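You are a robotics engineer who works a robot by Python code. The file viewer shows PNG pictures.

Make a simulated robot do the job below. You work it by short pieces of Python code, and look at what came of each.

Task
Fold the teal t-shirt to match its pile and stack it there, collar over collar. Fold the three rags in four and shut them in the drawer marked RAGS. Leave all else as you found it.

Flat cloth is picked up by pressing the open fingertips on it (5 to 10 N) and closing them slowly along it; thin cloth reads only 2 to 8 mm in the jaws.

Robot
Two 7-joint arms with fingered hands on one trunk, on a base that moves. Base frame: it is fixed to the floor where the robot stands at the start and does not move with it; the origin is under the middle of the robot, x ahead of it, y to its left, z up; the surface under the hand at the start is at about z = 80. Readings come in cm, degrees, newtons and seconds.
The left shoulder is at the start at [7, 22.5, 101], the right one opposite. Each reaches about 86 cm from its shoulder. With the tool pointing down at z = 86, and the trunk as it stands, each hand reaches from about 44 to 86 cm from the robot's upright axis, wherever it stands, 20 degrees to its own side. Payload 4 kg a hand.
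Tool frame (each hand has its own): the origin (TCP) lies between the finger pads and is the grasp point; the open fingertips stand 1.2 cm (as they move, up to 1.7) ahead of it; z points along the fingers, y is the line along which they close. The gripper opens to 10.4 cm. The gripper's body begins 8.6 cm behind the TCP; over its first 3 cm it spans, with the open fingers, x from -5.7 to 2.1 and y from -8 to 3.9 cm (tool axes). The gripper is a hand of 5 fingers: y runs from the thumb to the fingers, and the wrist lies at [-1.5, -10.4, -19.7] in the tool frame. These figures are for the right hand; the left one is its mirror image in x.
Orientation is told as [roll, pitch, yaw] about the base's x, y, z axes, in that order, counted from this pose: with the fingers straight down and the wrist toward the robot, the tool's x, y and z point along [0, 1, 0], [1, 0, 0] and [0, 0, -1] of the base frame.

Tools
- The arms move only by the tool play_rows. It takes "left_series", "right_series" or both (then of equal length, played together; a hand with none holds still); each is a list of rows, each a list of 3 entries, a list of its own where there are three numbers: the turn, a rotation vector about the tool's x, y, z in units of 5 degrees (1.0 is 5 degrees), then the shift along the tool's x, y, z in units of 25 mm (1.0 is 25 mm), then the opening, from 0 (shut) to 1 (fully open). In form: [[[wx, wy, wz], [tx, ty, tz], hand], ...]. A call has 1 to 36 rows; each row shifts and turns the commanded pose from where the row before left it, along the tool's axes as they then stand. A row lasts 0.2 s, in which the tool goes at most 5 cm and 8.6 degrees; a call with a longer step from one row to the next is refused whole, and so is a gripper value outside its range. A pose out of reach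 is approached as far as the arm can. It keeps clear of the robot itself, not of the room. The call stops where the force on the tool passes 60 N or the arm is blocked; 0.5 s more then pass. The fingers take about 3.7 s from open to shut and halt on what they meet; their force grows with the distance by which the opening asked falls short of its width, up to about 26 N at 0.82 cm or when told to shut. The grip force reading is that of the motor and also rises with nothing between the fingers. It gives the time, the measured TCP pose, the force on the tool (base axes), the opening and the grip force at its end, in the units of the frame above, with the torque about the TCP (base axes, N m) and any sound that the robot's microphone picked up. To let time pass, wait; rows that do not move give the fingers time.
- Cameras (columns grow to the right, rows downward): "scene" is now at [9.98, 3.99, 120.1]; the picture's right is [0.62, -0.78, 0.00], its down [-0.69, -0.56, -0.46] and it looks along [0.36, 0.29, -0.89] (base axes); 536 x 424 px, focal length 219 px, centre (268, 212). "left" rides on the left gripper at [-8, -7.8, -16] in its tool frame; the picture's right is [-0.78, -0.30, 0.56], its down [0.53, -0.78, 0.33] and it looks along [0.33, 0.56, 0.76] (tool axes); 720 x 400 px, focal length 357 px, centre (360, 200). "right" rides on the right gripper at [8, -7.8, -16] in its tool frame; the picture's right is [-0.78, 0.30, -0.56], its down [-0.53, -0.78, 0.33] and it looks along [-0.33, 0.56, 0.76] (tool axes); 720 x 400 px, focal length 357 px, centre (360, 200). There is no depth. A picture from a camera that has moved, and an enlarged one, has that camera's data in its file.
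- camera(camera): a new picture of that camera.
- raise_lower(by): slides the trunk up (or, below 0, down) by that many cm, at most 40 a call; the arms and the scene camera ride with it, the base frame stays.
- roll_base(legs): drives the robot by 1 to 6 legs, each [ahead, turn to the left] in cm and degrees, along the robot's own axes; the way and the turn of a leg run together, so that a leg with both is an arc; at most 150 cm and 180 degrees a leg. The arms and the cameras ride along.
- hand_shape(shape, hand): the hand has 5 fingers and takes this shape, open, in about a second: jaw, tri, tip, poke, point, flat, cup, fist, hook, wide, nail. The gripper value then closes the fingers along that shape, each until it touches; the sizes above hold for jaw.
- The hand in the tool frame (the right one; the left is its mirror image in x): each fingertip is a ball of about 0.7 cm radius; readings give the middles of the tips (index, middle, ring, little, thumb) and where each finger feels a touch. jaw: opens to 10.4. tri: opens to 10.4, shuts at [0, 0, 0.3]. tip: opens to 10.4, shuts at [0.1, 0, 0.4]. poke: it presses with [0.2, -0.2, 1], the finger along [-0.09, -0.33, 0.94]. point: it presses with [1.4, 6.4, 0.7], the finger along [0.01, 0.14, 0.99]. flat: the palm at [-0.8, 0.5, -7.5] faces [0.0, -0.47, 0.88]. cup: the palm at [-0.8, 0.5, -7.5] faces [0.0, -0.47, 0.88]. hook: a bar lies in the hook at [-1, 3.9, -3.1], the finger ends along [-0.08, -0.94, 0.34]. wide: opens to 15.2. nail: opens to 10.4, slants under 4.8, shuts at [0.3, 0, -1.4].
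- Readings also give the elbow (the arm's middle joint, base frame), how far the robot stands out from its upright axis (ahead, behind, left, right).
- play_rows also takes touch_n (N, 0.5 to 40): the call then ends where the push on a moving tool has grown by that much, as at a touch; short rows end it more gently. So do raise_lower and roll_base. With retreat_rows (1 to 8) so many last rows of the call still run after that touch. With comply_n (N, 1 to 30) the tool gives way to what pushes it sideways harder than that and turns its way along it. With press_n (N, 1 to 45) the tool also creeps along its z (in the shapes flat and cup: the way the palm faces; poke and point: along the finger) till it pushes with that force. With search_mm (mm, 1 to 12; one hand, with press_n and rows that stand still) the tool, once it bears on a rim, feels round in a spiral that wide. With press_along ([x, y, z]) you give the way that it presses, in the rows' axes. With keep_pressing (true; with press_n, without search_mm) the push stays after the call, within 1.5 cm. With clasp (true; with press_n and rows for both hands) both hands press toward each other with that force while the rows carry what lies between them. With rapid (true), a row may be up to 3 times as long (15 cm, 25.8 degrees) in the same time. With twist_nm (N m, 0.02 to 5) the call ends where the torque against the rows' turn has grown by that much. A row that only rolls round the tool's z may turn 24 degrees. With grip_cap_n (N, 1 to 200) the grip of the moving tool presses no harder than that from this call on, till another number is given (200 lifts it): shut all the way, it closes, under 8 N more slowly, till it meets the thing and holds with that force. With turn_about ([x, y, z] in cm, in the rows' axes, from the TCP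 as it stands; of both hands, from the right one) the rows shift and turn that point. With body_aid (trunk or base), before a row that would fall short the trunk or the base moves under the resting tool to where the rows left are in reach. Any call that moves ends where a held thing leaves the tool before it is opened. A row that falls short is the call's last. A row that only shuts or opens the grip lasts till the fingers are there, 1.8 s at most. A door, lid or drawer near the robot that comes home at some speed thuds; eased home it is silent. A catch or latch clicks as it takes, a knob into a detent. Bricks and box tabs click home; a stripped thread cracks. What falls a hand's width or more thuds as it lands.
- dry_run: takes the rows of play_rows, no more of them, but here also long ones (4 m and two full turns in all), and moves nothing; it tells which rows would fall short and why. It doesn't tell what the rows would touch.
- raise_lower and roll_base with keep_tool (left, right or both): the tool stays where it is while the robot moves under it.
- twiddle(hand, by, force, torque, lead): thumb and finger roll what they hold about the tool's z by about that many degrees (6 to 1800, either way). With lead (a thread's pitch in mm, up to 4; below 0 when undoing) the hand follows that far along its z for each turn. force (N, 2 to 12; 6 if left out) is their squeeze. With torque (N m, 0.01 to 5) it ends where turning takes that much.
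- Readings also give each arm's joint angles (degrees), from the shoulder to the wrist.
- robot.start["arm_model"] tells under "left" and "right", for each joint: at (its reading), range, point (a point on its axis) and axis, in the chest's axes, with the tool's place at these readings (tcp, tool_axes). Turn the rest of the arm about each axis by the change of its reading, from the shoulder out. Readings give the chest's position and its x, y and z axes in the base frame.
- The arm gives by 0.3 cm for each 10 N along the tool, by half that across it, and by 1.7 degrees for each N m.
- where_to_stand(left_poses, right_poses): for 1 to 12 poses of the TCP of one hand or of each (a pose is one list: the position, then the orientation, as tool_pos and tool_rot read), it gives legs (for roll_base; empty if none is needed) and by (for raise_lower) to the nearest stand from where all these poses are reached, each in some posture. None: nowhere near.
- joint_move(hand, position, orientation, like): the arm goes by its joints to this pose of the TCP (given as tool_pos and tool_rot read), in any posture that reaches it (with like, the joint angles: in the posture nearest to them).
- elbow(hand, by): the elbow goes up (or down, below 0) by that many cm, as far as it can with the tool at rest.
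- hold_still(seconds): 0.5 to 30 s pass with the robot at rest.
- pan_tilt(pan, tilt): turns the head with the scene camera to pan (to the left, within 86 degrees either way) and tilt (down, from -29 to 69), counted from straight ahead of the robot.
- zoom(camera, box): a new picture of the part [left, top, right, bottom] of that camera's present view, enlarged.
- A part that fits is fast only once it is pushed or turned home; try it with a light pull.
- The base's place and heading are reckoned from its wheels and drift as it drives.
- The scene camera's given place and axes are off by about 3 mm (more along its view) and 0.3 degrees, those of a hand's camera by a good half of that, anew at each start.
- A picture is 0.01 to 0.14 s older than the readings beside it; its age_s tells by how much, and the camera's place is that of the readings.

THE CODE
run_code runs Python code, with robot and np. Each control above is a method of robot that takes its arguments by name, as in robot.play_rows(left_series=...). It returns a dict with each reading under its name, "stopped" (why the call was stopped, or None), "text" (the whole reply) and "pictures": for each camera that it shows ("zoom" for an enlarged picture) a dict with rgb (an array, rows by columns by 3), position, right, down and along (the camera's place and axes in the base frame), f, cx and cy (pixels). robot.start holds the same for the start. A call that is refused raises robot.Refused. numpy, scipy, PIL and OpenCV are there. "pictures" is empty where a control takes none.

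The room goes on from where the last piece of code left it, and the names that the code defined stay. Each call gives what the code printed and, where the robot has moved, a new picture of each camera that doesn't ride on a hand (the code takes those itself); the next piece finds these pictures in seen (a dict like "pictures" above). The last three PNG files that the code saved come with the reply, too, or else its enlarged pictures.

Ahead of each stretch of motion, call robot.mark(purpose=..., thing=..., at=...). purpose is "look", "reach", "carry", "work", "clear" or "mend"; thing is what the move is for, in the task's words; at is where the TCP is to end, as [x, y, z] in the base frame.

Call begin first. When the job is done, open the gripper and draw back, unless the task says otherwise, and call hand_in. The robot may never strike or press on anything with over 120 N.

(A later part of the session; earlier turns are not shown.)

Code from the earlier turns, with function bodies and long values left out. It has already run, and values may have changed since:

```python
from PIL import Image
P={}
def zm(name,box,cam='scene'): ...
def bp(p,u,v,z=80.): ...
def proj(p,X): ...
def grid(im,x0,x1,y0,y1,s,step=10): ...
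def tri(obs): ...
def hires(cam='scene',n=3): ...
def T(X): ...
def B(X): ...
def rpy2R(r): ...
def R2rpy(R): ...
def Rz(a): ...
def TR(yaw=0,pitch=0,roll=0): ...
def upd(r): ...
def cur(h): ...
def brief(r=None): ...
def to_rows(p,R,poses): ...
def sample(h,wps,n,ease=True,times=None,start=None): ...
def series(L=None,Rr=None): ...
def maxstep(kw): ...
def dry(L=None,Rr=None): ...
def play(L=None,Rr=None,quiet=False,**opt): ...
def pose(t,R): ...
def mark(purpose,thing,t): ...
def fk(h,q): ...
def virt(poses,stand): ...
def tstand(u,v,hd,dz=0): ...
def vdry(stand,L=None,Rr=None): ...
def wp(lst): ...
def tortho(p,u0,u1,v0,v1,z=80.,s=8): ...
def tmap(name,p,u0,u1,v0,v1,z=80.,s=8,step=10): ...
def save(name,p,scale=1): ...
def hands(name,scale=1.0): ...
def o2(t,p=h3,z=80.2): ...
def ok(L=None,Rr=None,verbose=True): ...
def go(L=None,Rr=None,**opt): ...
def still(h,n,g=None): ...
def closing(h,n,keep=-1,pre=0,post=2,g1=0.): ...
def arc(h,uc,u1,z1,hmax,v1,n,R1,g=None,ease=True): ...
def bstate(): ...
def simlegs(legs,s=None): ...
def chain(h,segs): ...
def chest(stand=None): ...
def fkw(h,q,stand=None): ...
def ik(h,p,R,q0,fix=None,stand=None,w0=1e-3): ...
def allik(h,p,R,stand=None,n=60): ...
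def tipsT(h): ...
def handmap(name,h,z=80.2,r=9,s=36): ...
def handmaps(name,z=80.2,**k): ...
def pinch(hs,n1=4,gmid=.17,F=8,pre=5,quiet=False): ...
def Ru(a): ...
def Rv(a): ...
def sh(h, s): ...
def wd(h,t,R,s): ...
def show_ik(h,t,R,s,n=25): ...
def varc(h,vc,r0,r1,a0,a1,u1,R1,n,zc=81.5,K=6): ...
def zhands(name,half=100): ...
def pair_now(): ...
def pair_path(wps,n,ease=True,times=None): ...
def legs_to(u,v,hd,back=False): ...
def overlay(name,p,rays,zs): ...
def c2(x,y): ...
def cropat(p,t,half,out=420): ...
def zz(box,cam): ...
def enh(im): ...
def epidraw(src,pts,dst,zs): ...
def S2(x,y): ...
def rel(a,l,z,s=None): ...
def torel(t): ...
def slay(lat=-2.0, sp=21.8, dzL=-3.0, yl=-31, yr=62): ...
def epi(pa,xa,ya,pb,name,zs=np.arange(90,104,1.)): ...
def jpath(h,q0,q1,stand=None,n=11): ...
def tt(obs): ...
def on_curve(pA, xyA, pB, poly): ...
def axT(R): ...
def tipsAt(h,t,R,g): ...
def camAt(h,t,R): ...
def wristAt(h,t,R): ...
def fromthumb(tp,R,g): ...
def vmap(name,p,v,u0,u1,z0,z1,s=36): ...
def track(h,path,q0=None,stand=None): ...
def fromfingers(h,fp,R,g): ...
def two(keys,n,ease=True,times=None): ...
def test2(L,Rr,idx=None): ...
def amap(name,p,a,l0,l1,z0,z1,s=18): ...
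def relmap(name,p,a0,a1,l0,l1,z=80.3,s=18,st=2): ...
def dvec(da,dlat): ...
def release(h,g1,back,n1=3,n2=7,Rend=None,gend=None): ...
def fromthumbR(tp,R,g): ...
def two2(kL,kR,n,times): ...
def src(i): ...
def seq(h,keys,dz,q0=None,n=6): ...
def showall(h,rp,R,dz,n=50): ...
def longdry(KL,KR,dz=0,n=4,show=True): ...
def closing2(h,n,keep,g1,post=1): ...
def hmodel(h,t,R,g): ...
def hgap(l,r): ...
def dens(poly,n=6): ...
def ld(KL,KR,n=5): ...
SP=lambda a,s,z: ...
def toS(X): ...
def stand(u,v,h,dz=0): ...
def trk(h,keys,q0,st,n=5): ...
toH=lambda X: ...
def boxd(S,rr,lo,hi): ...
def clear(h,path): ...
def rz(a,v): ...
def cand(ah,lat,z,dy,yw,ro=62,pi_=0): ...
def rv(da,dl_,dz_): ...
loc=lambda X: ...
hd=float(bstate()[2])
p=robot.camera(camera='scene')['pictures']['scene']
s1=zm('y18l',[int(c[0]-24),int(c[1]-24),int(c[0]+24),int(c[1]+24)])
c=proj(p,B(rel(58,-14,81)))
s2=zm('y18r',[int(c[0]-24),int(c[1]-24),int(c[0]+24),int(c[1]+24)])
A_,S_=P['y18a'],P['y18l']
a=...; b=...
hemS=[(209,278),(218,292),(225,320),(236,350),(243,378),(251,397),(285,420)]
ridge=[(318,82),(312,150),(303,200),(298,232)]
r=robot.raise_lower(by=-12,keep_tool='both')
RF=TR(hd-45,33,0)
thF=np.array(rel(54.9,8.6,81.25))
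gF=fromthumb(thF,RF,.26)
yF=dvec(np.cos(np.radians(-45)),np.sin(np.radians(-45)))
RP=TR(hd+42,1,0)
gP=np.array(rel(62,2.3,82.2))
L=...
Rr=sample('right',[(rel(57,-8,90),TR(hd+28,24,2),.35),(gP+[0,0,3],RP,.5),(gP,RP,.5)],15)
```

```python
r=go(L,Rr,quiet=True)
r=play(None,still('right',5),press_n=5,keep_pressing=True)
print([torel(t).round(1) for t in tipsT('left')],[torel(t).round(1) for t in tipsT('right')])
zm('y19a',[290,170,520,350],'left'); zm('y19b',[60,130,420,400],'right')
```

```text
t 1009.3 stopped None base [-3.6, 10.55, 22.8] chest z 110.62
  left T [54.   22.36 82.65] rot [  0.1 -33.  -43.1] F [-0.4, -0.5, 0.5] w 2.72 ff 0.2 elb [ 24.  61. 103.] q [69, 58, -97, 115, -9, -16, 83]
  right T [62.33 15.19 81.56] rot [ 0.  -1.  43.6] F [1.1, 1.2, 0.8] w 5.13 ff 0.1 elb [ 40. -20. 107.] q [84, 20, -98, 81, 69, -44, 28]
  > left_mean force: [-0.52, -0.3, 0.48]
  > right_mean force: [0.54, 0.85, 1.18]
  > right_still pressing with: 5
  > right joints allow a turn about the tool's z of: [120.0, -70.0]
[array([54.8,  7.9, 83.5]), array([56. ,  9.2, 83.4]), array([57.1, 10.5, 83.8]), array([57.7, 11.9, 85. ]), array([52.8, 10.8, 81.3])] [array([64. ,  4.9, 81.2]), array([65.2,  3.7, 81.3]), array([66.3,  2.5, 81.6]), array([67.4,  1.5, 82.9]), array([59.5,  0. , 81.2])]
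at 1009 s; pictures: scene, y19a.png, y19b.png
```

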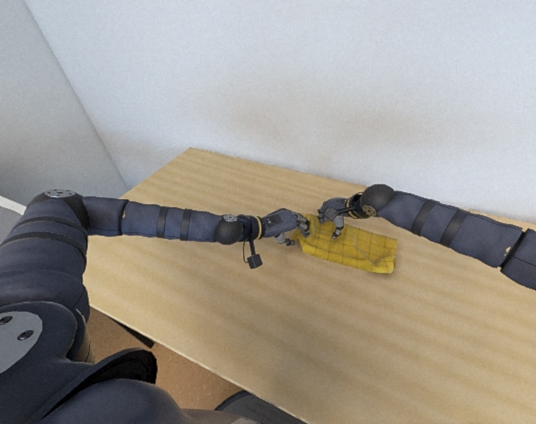

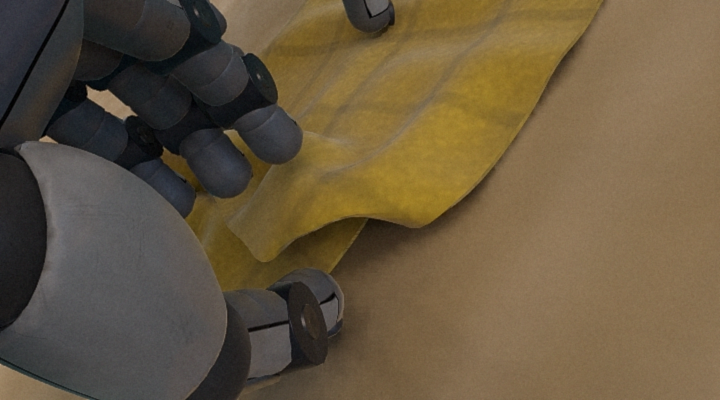

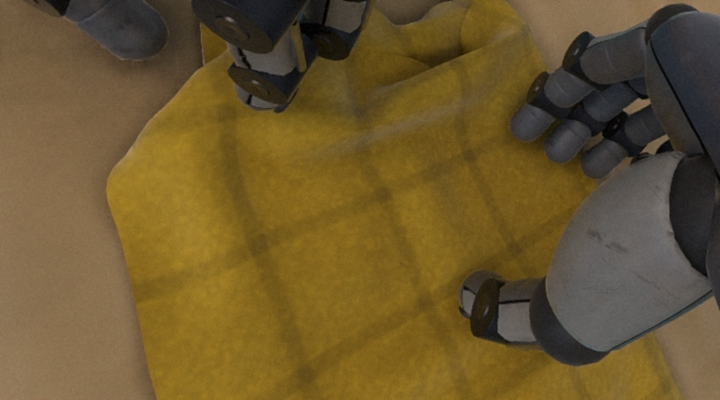

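```python
RF2=TR(hd-45,42,0)
L=chain('left',[([(fromthumb(rel(55.2,8.0,81.25),RF,.3),RF,.3)],5),([(fromthumb(rel(55.6,7.2,83.6),RF2,.3),RF2,.3)],5)])
print(test2(L,None),min(hgap((T(a[0]),a[1],a[2]),(T(cur('right')[0]),RP,.5))[0] for a in L))
mark('work','yellow rag',rel(53,10.5,82))
r=go(L,None)
zm('y20a',[300,190,500,360],'left'); zm('y20b',[60,130,420,400],'right')
```

```text
left [[71, 54, -98, 112, -7, -17, 83], [69, 51, -95, 110, -9, -17, 84], [64, 52, -89, 110, -14, -16, 85], [58, 52, -83, 111, -19, -14, 87]] elb z [103, 102, 100, 99] maxerr 0.0
True 2.4
t 1011.7 stopped None base [-3.6, 10.55, 22.8] chest z 110.61
  left T [56.94 18.75 85.4 ] rot [ -0.  -41.9 -43.7] F [0.1, 0.5, -2.1] w 3.09 ff 0.1 elb [25. 59. 99.] q [58, 52, -82, 111, -18, -14, 86]
  right T [62.36 15.24 81.34] rot [ 0.  -0.8 43.6] F [1.5, 2.1, 4.6] w 5.23 ff 0.0 elb [ 40. -19. 107.] q [84, 19, -98, 80, 69, -44, 28]
  > right_still pressing with: 5
  > left joints allow a turn about the tool's z of: [280.0, -160.0]
at 1012 s; pictures: scene, y20a.png, y20b.png
```

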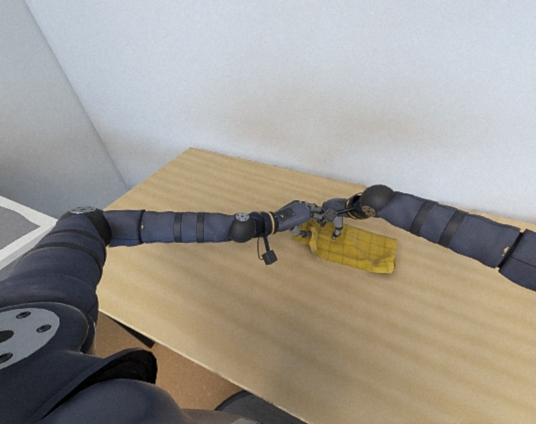

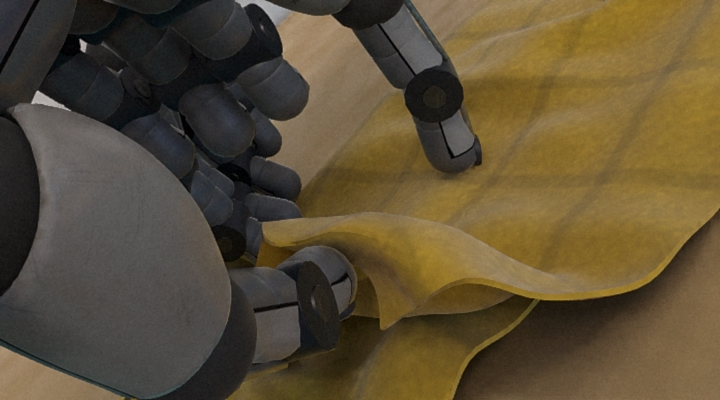

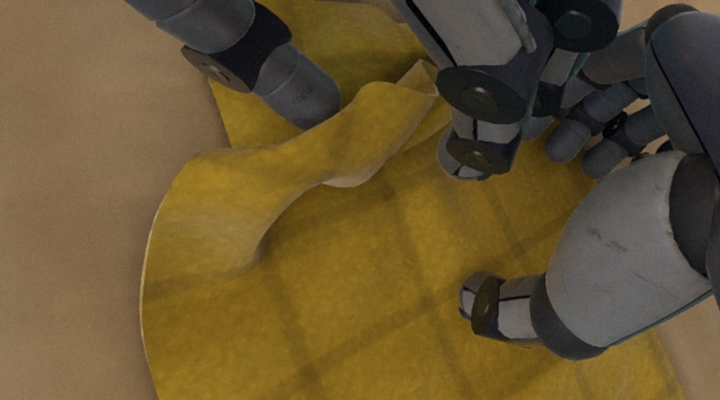

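```python
A_,B_=P['y20a'],P['y20b']
hb=[(158,398),(148,340),(141,300),(147,235),(165,190),(197,153),(240,150),(285,142),(330,118),(370,85),(400,85),(420,62)]
for xy in [(690,235),(650,282),(600,296),(550,298),(500,287),(460,280),(430,292),(400,240),(340,225),(275,245),(262,222)]:
    o=on_curve(A_,xy,B_,hb); print(xy,o[0],torel(o[1]).round(1),o[2])
for z in (81,81.5,82,82.5): print('tip at z',z,torel(T(bp(A_,383,328,z))).round(1))
print([torel(t).round(1) for t in tipsT('left')])
```

```text
(690, 235) 0.4 [50.8  2.5 80.8] [151. 359.]
(650, 282) 0.5 [50.9  3.8 80.9] [141. 302.]
(600, 296) 0.2 [51.2  4.7 81.4] [145. 258.]
(550, 298) 0.2 [51.5  5.4 82. ] [153. 221.]
(500, 287) 0.30000000000000004 [51.8  5.9 82.8] [166. 189.]
(460, 280) 0.6000000000000001 [52.3  6.2 83.2] [186. 165.]
(430, 292) 0.1 [53.4  6.4 82.8] [238. 150.]
(400, 240) 0.1 [53.7  6.  83.9] [260. 147.]
(340, 225) 0.30000000000000004 [55.3  6.2 84.3] [330. 118.]
(275, 245) 0.30000000000000004 [57.8  6.9 84. ] [406.  79.]
(262, 222) 0.30000000000000004 [57.6  6.8 84.7] [411.  73.]
tip at z 81 [56.8  6.5 81. ]
tip at z 81.5 [56.   6.7 81.5]
tip at z 82 [55.3  7.  82. ]
tip at z 82.5 [54.5  7.2 82.5]
[array([57.6,  4.2, 86.6]), array([58.9,  5.4, 86.6]), array([59.9,  6.7, 86.9]), array([60.4,  8.3, 88. ]), array([55.7,  7.2, 83.6])]
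at 1012 s; pictures: none, as the robot has not moved
```

```python
RF3=TR(hd-28,45,0)
L=sample('left',[(fromthumb(rel(52.8,8.6,82.9),RF2,.3),TR(hd-40,43,0),.3),(fromthumb(rel(50.6,7.6,81.7),RF3,.3),RF3,.3)],8)
rs=(T(cur('right')[0]),RP,.5)
print(test2(L,None),min(hgap((T(a[0]),a[1],a[2]),rs)[0] for a in L),hgap((fromthumb(rel(54,5.3,81.5),RF3,.3),RF3,.3),rs))
r=go(L,None)
zm('y21a',[300,170,500,340],'left'); zm('y21b',[60,130,420,400],'right')
```

```text
left [[48, 55, -77, 118, -25, -23, 88], [44, 54, -76, 122, -29, -33, 89], [40, 51, -76, 124, -32, -41, 88], [40, 51, -76, 124, -33, -43, 88]] elb z [97, 95, 94, 93] maxerr 0.0
True 3.0 (np.float64(2.2), np.int64(0), np.int64(31))
t 1013.8 stopped None base [-3.6, 10.55, 22.8] chest z 110.59
  left T [52.14 19.49 83.63] rot [ -0.  -45.  -26.2] F [-0.2, -0.5, -2.3] w 3.09 ff 0.1 elb [21. 59. 94.] q [40, 51, -76, 124, -33, -43, 88]
  right T [62.32 15.21 81.31] rot [ 0.  -0.9 43.6] F [1.4, 1.3, 5.6] w 5.17 ff 0.0 elb [ 40. -20. 107.] q [84, 19, -98, 80, 69, -44, 28]
  > right_still pressing with: 5
  > left joints allow a turn about the tool's z of: [300.0, -120.0]
at 1014 s; pictures: scene, y21a.png, y21b.png
```

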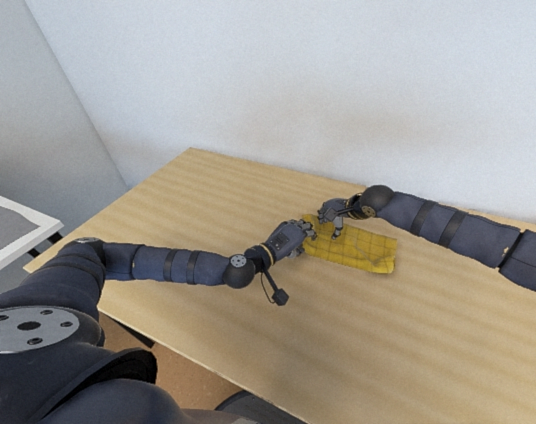

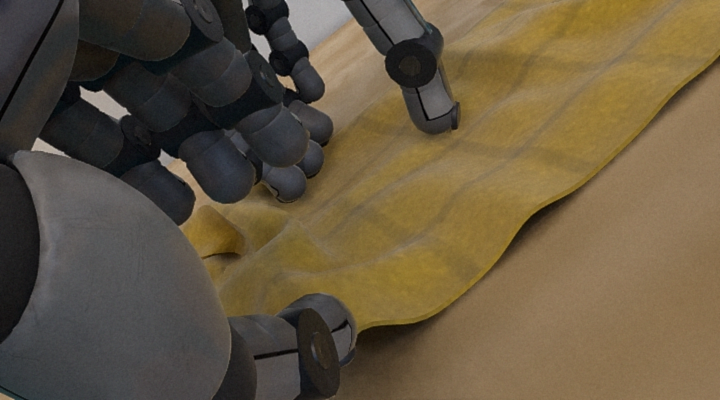

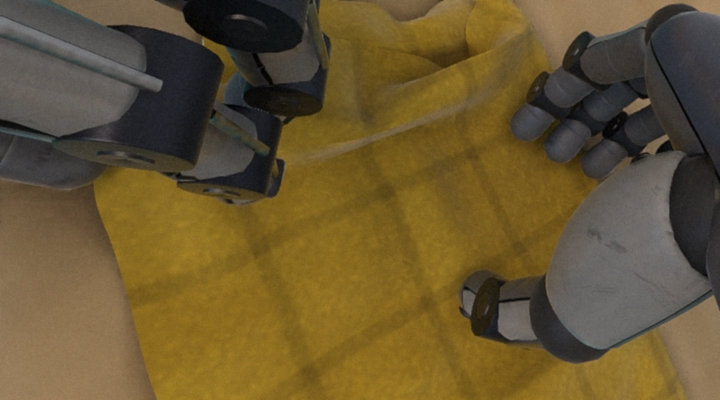

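```python
p=robot.camera(camera='scene')['pictures']['scene']
c=proj(p,B(rel(57,8,81))); s1=zm('y21s',[int(c[0]-24),int(c[1]-22),int(c[0]+24),int(c[1]+22)])
Image.fromarray(s1['rgb']).resize((1072,848),Image.LANCZOS).save('y21s.png')
hands('y21')
```

```text
at 1014 s; pictures: y21s.png, y21.png
```

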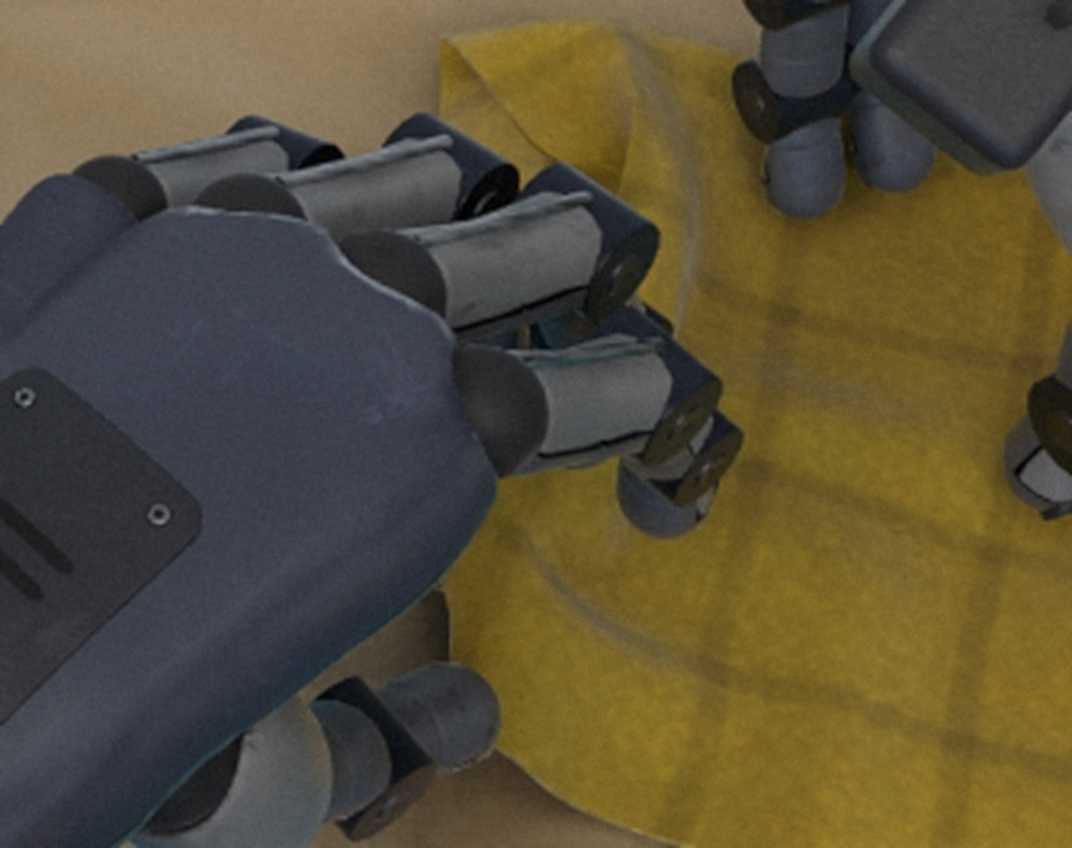

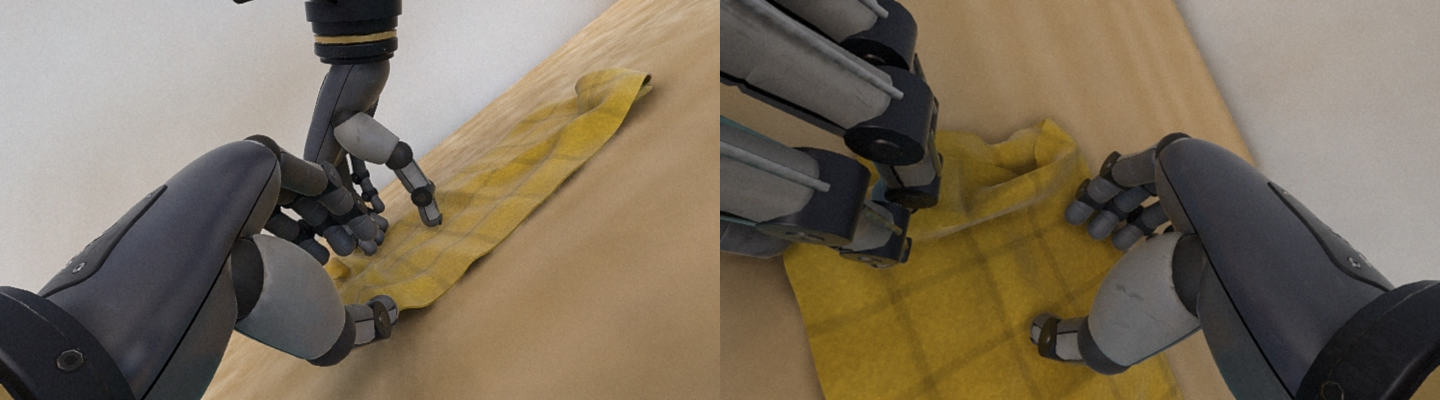

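```python
A_,B_=P['y21a'],P['y21b']
hb=[(158,398),(146,345),(133,298),(116,250),(100,220),(95,185),(110,170)]
for xy in [(362,330),(385,324),(420,318),(450,302),(480,272),(505,245),(530,213),(565,195)]:
    o=on_curve(A_,xy,B_,hb); print(xy,o[0],torel(o[1]).round(1),o[2])
for yw,pt in [(-15,0),(-25,0),(-15,20),(-25,45)]:
    R=TR(hd+yw,pt,0); print(yw,pt,hgap((np.array(rel(52.3,6,81.5)),R,.3),rs),hgap((np.array(rel(55,5.5,83.5)),R,.2),rs))
```

```text
(362, 330) 0.9 [51.  7. 81.] [110. 170.]
(385, 324) 0.2 [50.6  6.6 80.9] [ 96. 192.]
(420, 318) 0.2 [50.5  5.9 80.5] [102. 223.]
(450, 302) 0.6000000000000001 [50.7  5.1 80.3] [117. 252.]
(480, 272) 0.7000000000000001 [50.7  4.2 80.3] [130. 288.]
(505, 245) 0.8 [50.7  3.4 80.4] [140. 322.]
(530, 213) 0.4 [50.7  2.5 80.6] [149. 359.]
(565, 195) 0.7000000000000001 [50.6  1.6 80.4] [158. 397.]
-15 0 (np.float64(-0.3), np.int64(37), np.int64(41)) (np.float64(-1.6), np.int64(37), np.int64(41))
-25 0 (np.float64(0.2), np.int64(37), np.int64(41)) (np.float64(-0.9), np.int64(37), np.int64(41))
-15 20 (np.float64(2.2), np.int64(35), np.int64(41)) (np.float64(0.1), np.int64(35), np.int64(41))
-25 45 (np.float64(5.3), np.int64(1), np.int64(31)) (np.float64(2.9), np.int64(6), np.int64(41))
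at 1014 s; pictures: none, as the robot has not moved
```

```python
Rq=TR(hd-28,45,0); F=lambda a,l,z,g=.3,R=Rq:(fromthumb(rel(a,l,z),R,g),R,g)
L=chain('left',[([F(50.5,9.8,81.5),F(51.6,10.3,81.25)],4),([F(53.3,8.5,81.25)],3),([F(53.2,7.5,82.3),F(52.7,5.4,82.6)],5),([F(53.8,4.8,82.5)],2)])
print(test2(L,None),min(hgap((T(a[0]),a[1],a[2]),rs)[0] for a in L))
r=go(L,None)
zm('y22a',[300,190,500,360],'left'); zm('y22b',[60,130,420,400],'right')
```

```text
left [[40, 55, -75, 122, -35, -38, 92], [43, 50, -76, 120, -30, -39, 89], [45, 47, -77, 120, -28, -43, 86], [46, 45, -77, 118, -27, -43, 85]] elb z [95, 94, 93, 93] maxerr 0.0
True 1.6
t 1017.0 stopped None base [-3.6, 10.55, 22.8] chest z 110.57
  left T [55.38 16.75 84.3 ] rot [ -0.  -45.  -26.2] F [0.2, -0.4, 0.4] w 3.09 ff 0.1 elb [25. 56. 93.] q [45, 44, -77, 118, -27, -44, 85]
  right T [62.34 15.22 81.32] rot [ 0.  -0.9 43.6] F [1.3, 1.9, 5.2] w 5.23 ff 0.0 elb [ 40. -20. 107.] q [84, 19, -98, 80, 69, -44, 28]
  > right_still pressing with: 5
  > left joints allow a turn about the tool's z of: [310.0, -120.0]
at 1017 s; pictures: scene, y22a.png, y22b.png
```

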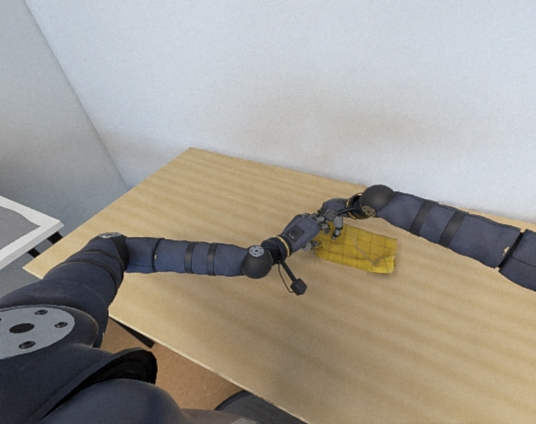

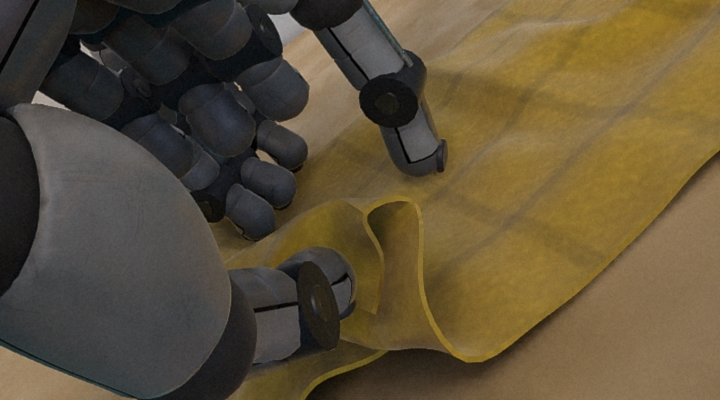

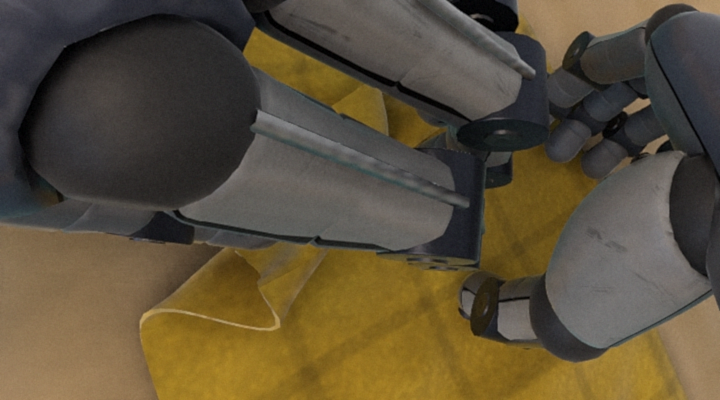

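```python
gP=np.array(rel(61.5,-5.5,82.1))
Rr=sample('right',[(rel(62,1.2,83.4),RP,.5),(rel(61.6,-4.5,83.4),RP,.5),(gP,RP,.5)],8)
print(test2(None,Rr))
r=go(None,Rr,quiet=True)
r=play(None,still('right',4),press_n=5,keep_pressing=True,quiet=True)
rs=(T(cur('right')[0]),RP,.5)
Rq2=TR(hd-25,40,0)
L=sample('left',[F(54,3.8,83.5),F(54.2,1.9,83.3,.3,Rq2),F(54.2,1.2,82.4,.3,Rq2)],8)
print(test2(L,None),min(hgap((T(a[0]),a[1],a[2]),rs)[0] for a in L))
r=go(L,None)
zm('y23a',[300,190,500,360],'left'); zm('y23b',[0,60,420,400],'right')
```

```text
right [[86, 23, -97, 83, 71, -45, 26], [86, 28, -97, 86, 72, -45, 24], [85, 31, -98, 88, 73, -43, 22], [85, 31, -98, 88, 73, -43, 21]] elb z [108, 108, 107, 107] maxerr 0.0
True
left [[48, 42, -77, 118, -23, -46, 82], [50, 39, -78, 118, -18, -51, 79], [50, 37, -79, 117, -17, -53, 78], [50, 36, -79, 116, -18, -53, 78]] elb z [93, 93, 93, 93] maxerr 0.0
True 3.9
t 1022.3 stopped None base [-3.6, 10.55, 22.8] chest z 110.67
  left T [56.11 13.15 84.17] rot [ -0.1 -40.1 -23.6] F [0.0, 0.3, 0.0] w 3.09 ff 0.0 elb [28. 52. 93.] q [49, 36, -78, 116, -17, -53, 78]
  right T [62.1   7.33 81.29] rot [-0.1 -0.8 43.6] F [0.1, -1.1, 5.4] w 5.17 ff 0.1 elb [ 38. -26. 107.] q [84, 31, -98, 87, 72, -42, 21]
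  > right_still pressing with: 5
  > left joints allow a turn about the tool's z of: [240.0, -110.0]
at 1022 s; pictures: scene, y23a.png, y23b.png
```

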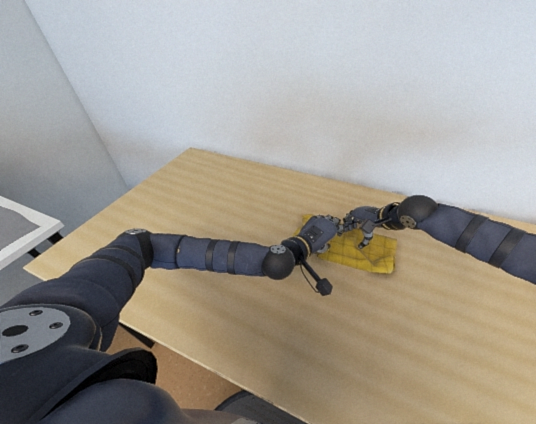

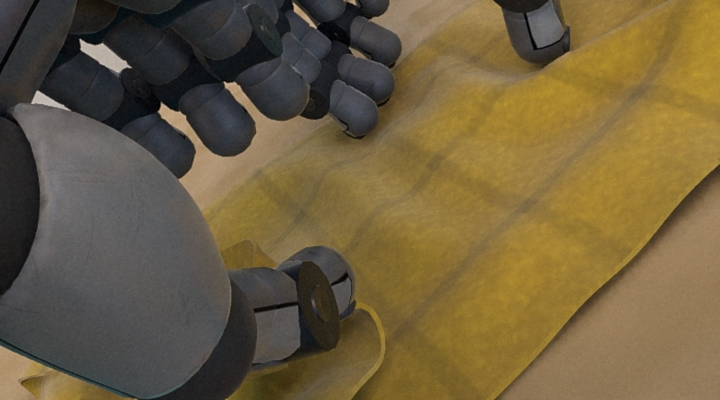

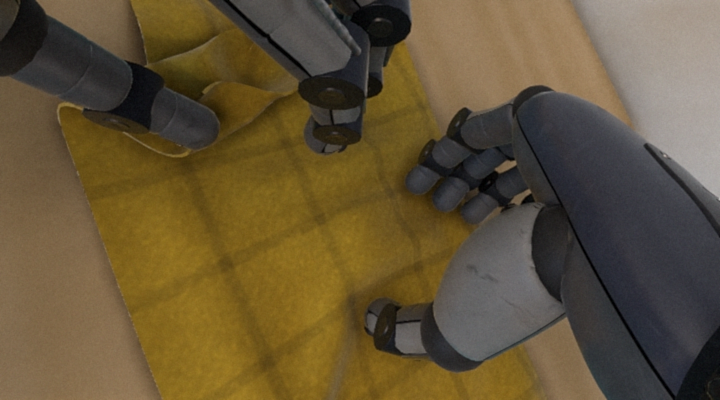

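```python
a=zm('y24a',[290,280,440,400],'left'); b=zm('y24b',[30,100,210,220],'right')
Image.fromarray(np.hstack([a['rgb'],b['rgb']])).save('y24h.png')
p=robot.camera(camera='scene')['pictures']['scene']
c=proj(p,B(rel(55,4,81))); s1=zm('y24s',[int(c[0]-22),int(c[1]-20),int(c[0]+22),int(c[1]+20)])
Image.fromarray(s1['rgb']).resize((1072,848),Image.LANCZOS).save('y24s.png')
Image.fromarray(np.hstack([a['rgb'],b['rgb']])).save('y24h.png')
```

```text
at 1022 s; pictures: y24b.png, y24s.png, y24h.png
```

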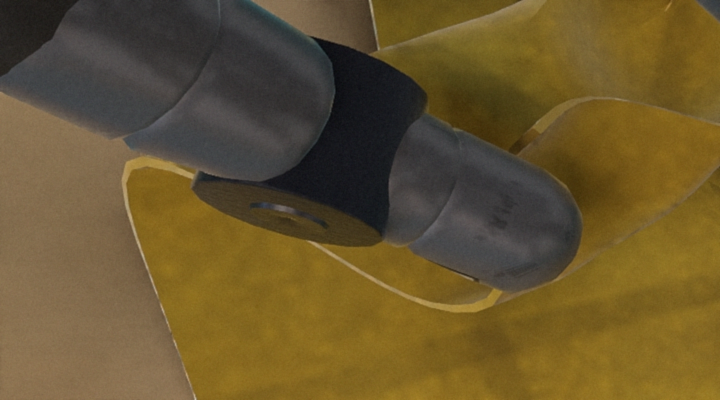

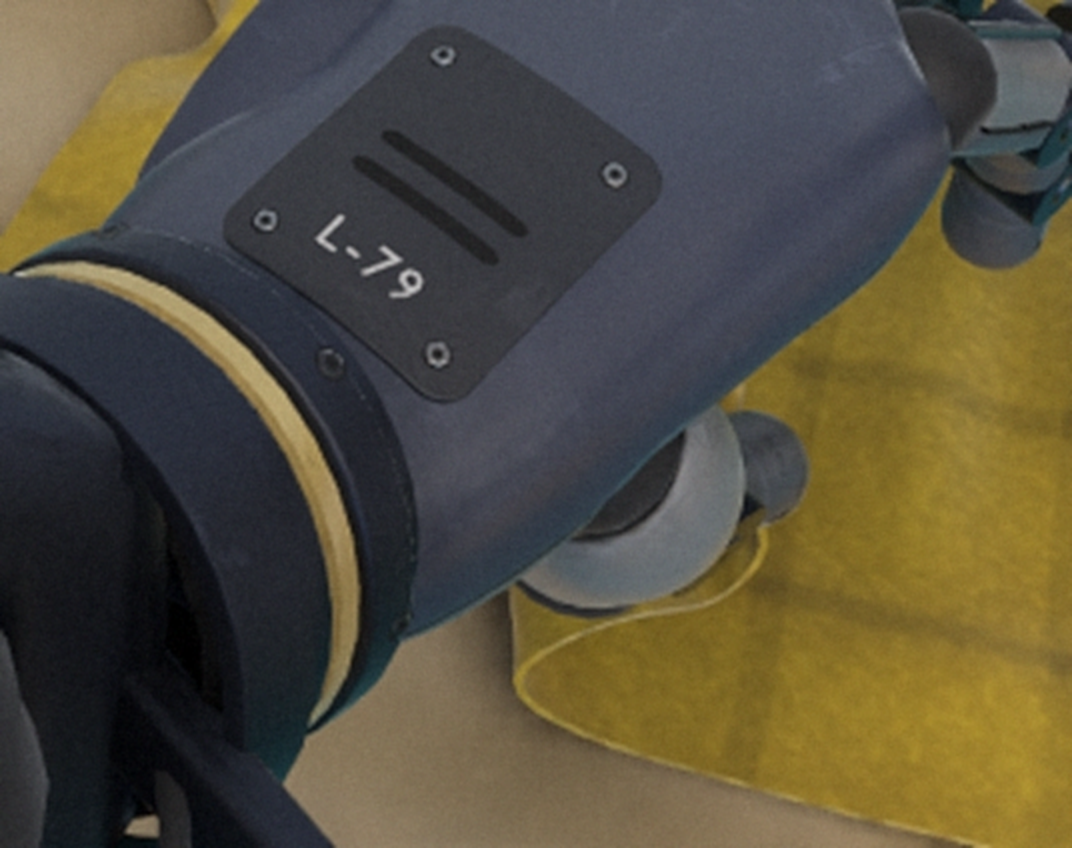

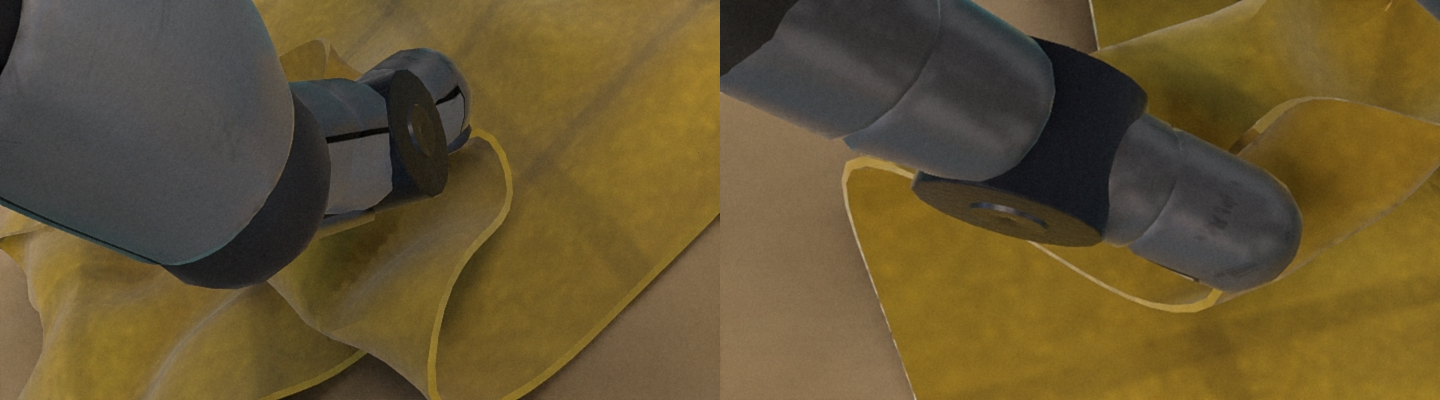

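```python
Rq3=TR(hd-25,36,0); G3=lambda a,l,z:(fromthumb(rel(a,l,z),Rq3,.3),Rq3,.3)
L=chain('left',[([G3(54.1,1.7,81.15)],4),([G3(53.6,5.5,80.92),G3(52.9,9.0,80.8),G3(52.1,11.6,80.72)],11),([G3(51.4,13.2,82.5),(rel(53,19,88),TR(hd-40,22,3),.3)],7)])
print(test2(L,None),min(hgap((T(a[0]),a[1],a[2]),rs)[0] for a in L))
r=go(L[:15],None)
zm('y25a',[280,170,520,370],'left'); zm('y25b',[0,20,360,260],'right')
```

```text
left [[50, 40, -79, 117, -12, -51, 77], [48, 50, -78, 121, -14, -45, 79], [51, 61, -78, 126, -7, -39, 77], [82, 71, -96, 122, 48, -24, 34]] elb z [93, 95, 100, 108] maxerr 0.02
True 4.2
t 1025.7 stopped None base [-3.6, 10.55, 22.8] chest z 110.53
  left T [53.76 23.41 82.57] rot [ -0.2 -36.1 -23.3] F [1.8, -1.3, 5.1] w 3.15 ff 0.0 elb [22. 60. 97.] q [47, 55, -78, 123, -15, -43, 81]
  right T [62.1  7.4 81.3] rot [-0.1 -1.  43.5] F [0.5, 2.3, 5.0] w 5.18 ff 0.0 elb [ 38. -26. 107.] q [84, 31, -98, 87, 72, -42, 22]
  > right_still pressing with: 5
  > left joints allow a turn about the tool's z of: [310.0, -120.0]
at 1026 s; pictures: scene, y25a.png, y25b.png
```

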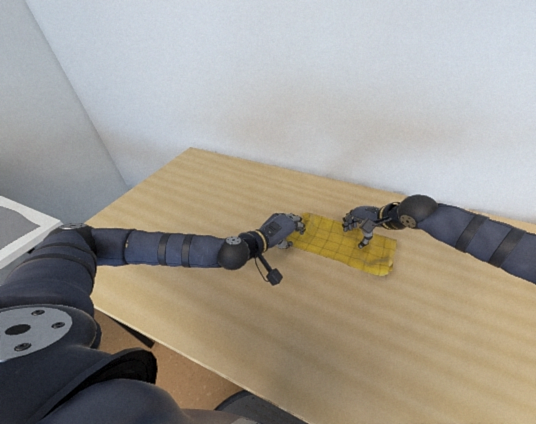

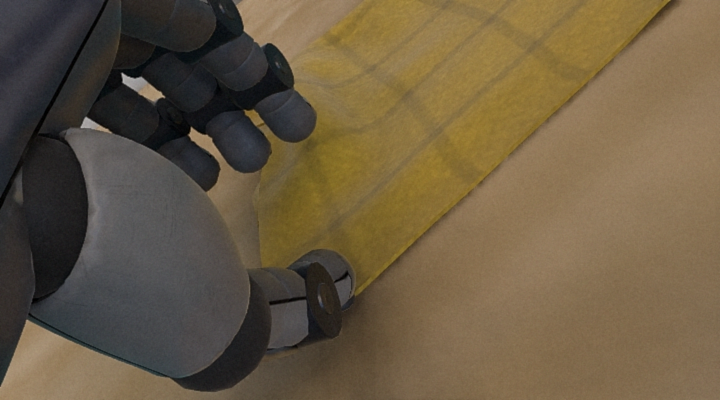

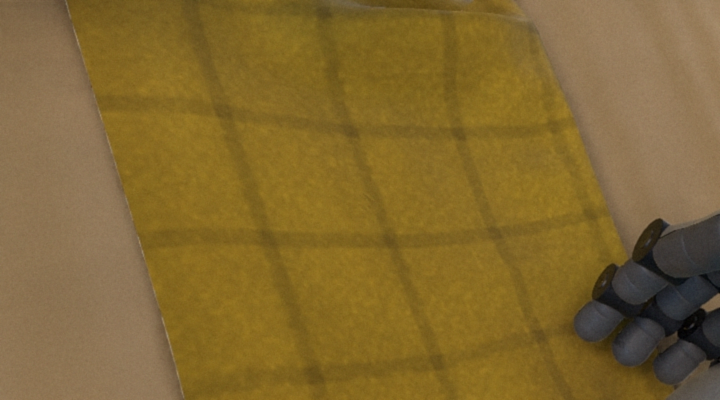

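```python
mark('clear','yellow rag',rel(55,24,90))
L=sample('left',[(T(cur('left')[0])+dvec(-.3,.6)+[0,0,2.2],Rq3,.3),(rel(53,18,88.5),TR(hd-36,16,2),.32),(rel(55,24,90),TR(hd-62,15,5),.35)],13)
print(test2(L,None))
r=go(L,None)
hands('y26')
p=robot.camera(camera='scene')['pictures']['scene']
c=proj(p,B(rel(59,-2.5,81))); pz=zm('y26s',[int(c[0]-75),int(c[1]-55),int(c[0]+75),int(c[1]+45)])
relmap('y26m',pz,46,74,-22,16,80.6,22)
zm('y26a',[370,90,590,230],'left')
```

```text
left [[64, 63, -83, 127, 15, -39, 65], [81, 68, -91, 121, 57, -35, 30], [81, 71, -88, 110, 98, -34, -21], [78, 69, -83, 102, 114, -41, -44]] elb z [103, 108, 108, 108] maxerr 0.02
True
t 1028.7 stopped None base [-3.6, 10.55, 22.8] chest z 110.58
  left T [54.79 36.69 89.78] rot [  5.1 -15.  -60.4] F [-1.6, -0.3, -1.4] w 3.6 ff 0.0 elb [ 20.  64. 109.] q [84, 70, -90, 103, 117, -39, -45]
  right T [62.09  7.41 81.33] rot [ 0.  -0.8 43.5] F [0.3, 2.1, 6.1] w 5.24 ff 0.0 elb [ 38. -26. 107.] q [84, 31, -98, 87, 72, -43, 22]
  > right_still pressing with: 5
  > left joints allow a turn about the tool's z of: [150.0, -10.0]
at 1029 s; pictures: scene, y26s.png, y26m.png, y26a.png
```

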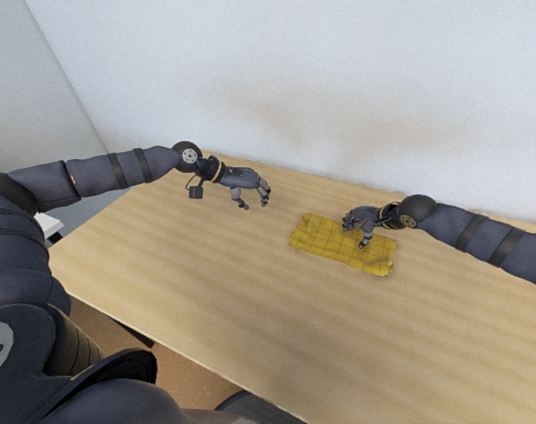

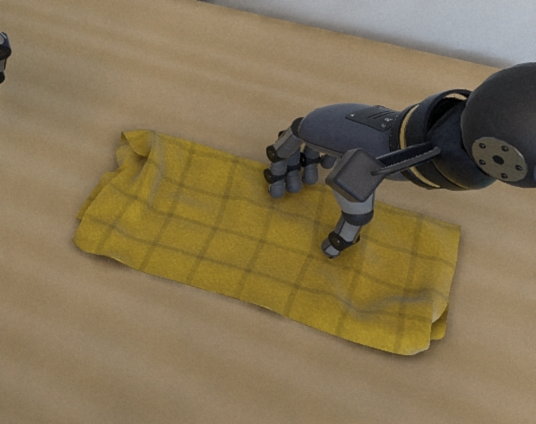

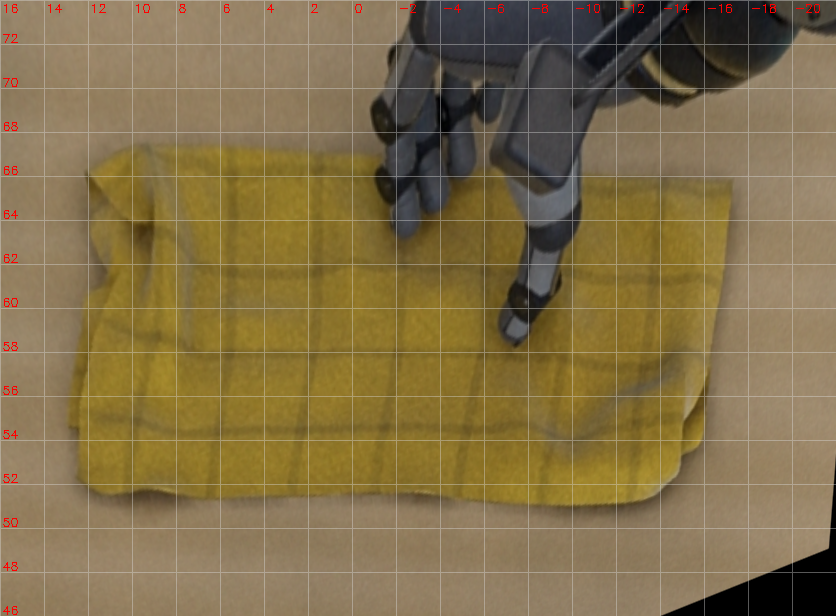

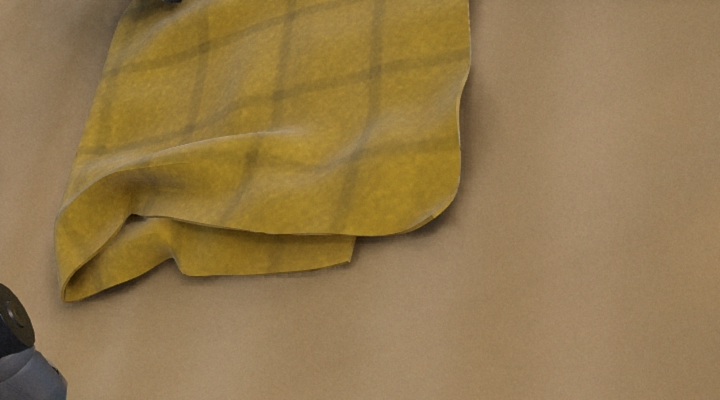

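```python
X=tt([(P['y26a'],63,298),(P['y26s'],121,132)]); print('K',torel(X[0]).round(1),np.round(X[1],0).tolist())
RK=TR(hd+45,0.5,0); gK=fromthumb(rel(62.1,8.3,81),RK,.52); gK[2]=82.0
print([torel(t).round(1) for t in tipsAt('right',gK,RK,.52)])
mark('reach','yellow rag',gK)
tp=T(cur('right')[0])
Rr=sample('right',[(tp+[0,.5,2.5],RK,.5),(gK+[0,-2,4],RK,.52),(gK+[0,0,3],RK,.52)],10)
print(test2(None,Rr))
r=go(None,Rr)
handmap('y27m','right',81.0,r=9,s=36)
zm('y27a',[340,90,560,230],'left')
```

```text
K [65.8 12.1 80.9] [[1.0, 0.0], [0.0, -0.0]]
[array([66.6, 13.6, 81.7]), array([67.8, 12.4, 81.6]), array([69. , 11.3, 82. ]), array([70. , 10.2, 83.5]), array([62.1,  8.3, 81.7])]
right [[86, 29, -96, 86, 77, -45, 16], [87, 17, -95, 75, 78, -47, 18], [87, 8, -95, 66, 79, -48, 18], [86, 4, -95, 62, 78, -47, 18]] elb z [108, 108, 108, 108] maxerr 0.0
True
t 1031.1 stopped None base [-3.6, 10.55, 22.8] chest z 110.62
  left T [54.83 36.7  89.76] rot [  5.1 -14.9 -60.3] F [0.8, 0.4, 0.2] w 3.6 ff 0.0 elb [ 20.  64. 109.] q [84, 70, -90, 103, 116, -39, -45]
  right T [64.64 23.62 84.77] rot [-0.1 -0.8 46.5] F [-0.3, 1.7, 1.1] w 5.42 ff 0.0 elb [ 41. -11. 108.] q [85, 4, -94, 63, 77, -47, 18]
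  > right joints allow a turn about the tool's z of: [80.0, -50.0]
at 1031 s; pictures: scene, y27m.png, y27a.png
```

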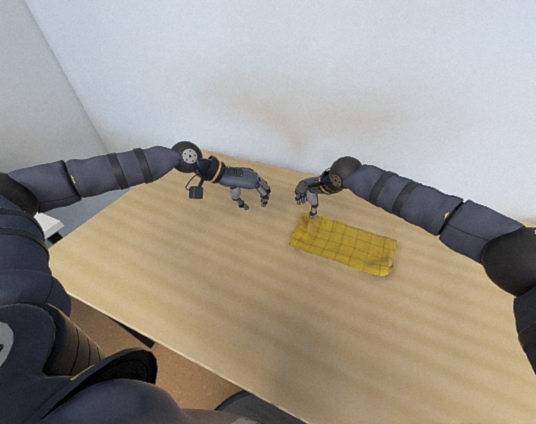

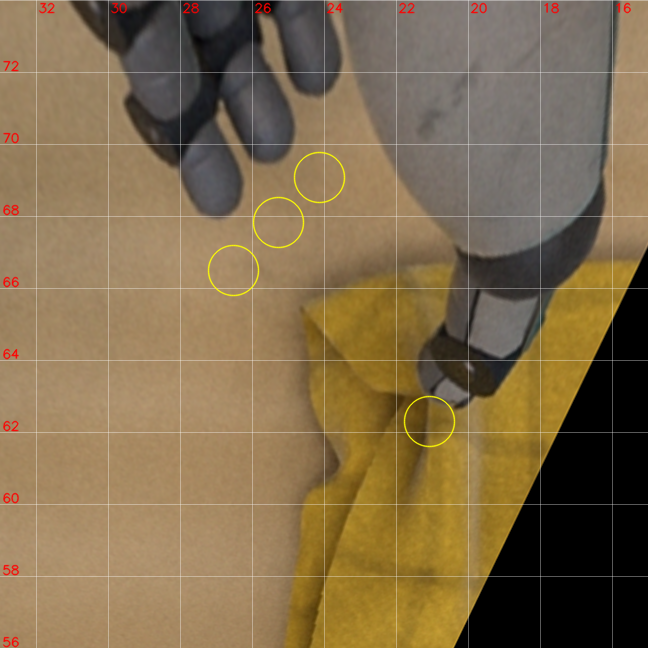

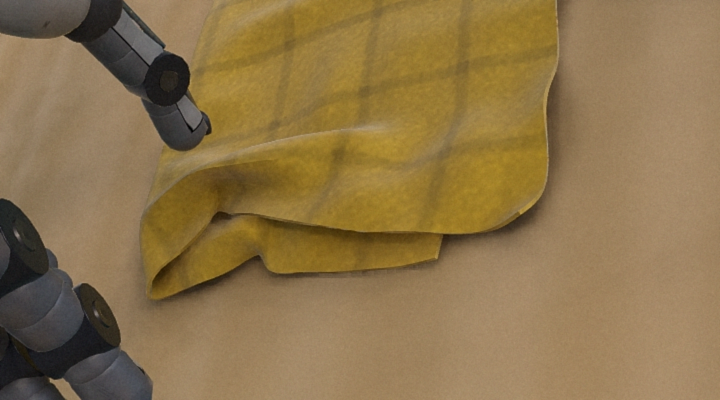

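```python
gK=T(cur('right')[0])+[0.1,-.55,0]; gK[2]=82.0
Rr=sample('right',[(gK,RK,.52)],4)
r=go(None,Rr,quiet=True)
r=play(None,still('right',5),press_n=8,keep_pressing=True,quiet=True)
a0=zz([240,170,460,380],'right'); print(tipsT('right'))
r=play(None,closing2('right',5,-0.8,.27),press_n=7,keep_pressing=True)
a1=zz([240,170,460,380],'right'); print(tipsT('right'))
Image.fromarray(np.hstack([a0['rgb'],a1['rgb']])).save('k2.png')
zm('k2a',[330,110,510,225],'left')
```

```text
[[66.61 26.   80.75]
 [67.95 24.74 80.75]
 [69.19 23.59 81.21]
 [70.31 22.85 82.45]
 [62.36 20.44 80.92]]
t 1035.2 stopped None base [-3.6, 10.55, 22.8] chest z 110.57
  left T [54.75 36.67 89.81] rot [  5.1 -15.  -60.3] F [-0.2, 0.3, -0.5] w 3.6 ff 0.1 elb [ 20.  64. 109.] q [84, 70, -90, 103, 116, -39, -45]
  right T [63.98 22.31 81.23] rot [ 0.  -0.2 46.6] F [0.3, -1.2, 6.0] w 2.81 ff 10.1 elb [ 41. -12. 106.] q [83, 6, -97, 64, 75, -44, 19]
  > right_still pressing with: 7
  > right joints allow a turn about the tool's z of: [90.0, -50.0]
[[64.78 24.06 80.83]
 [66.08 22.97 80.84]
 [67.15 21.68 81.25]
 [68.38 20.79 82.4 ]
 [62.47 20.69 81.01]]
at 1036 s; pictures: scene, k2.png, k2a.png
```

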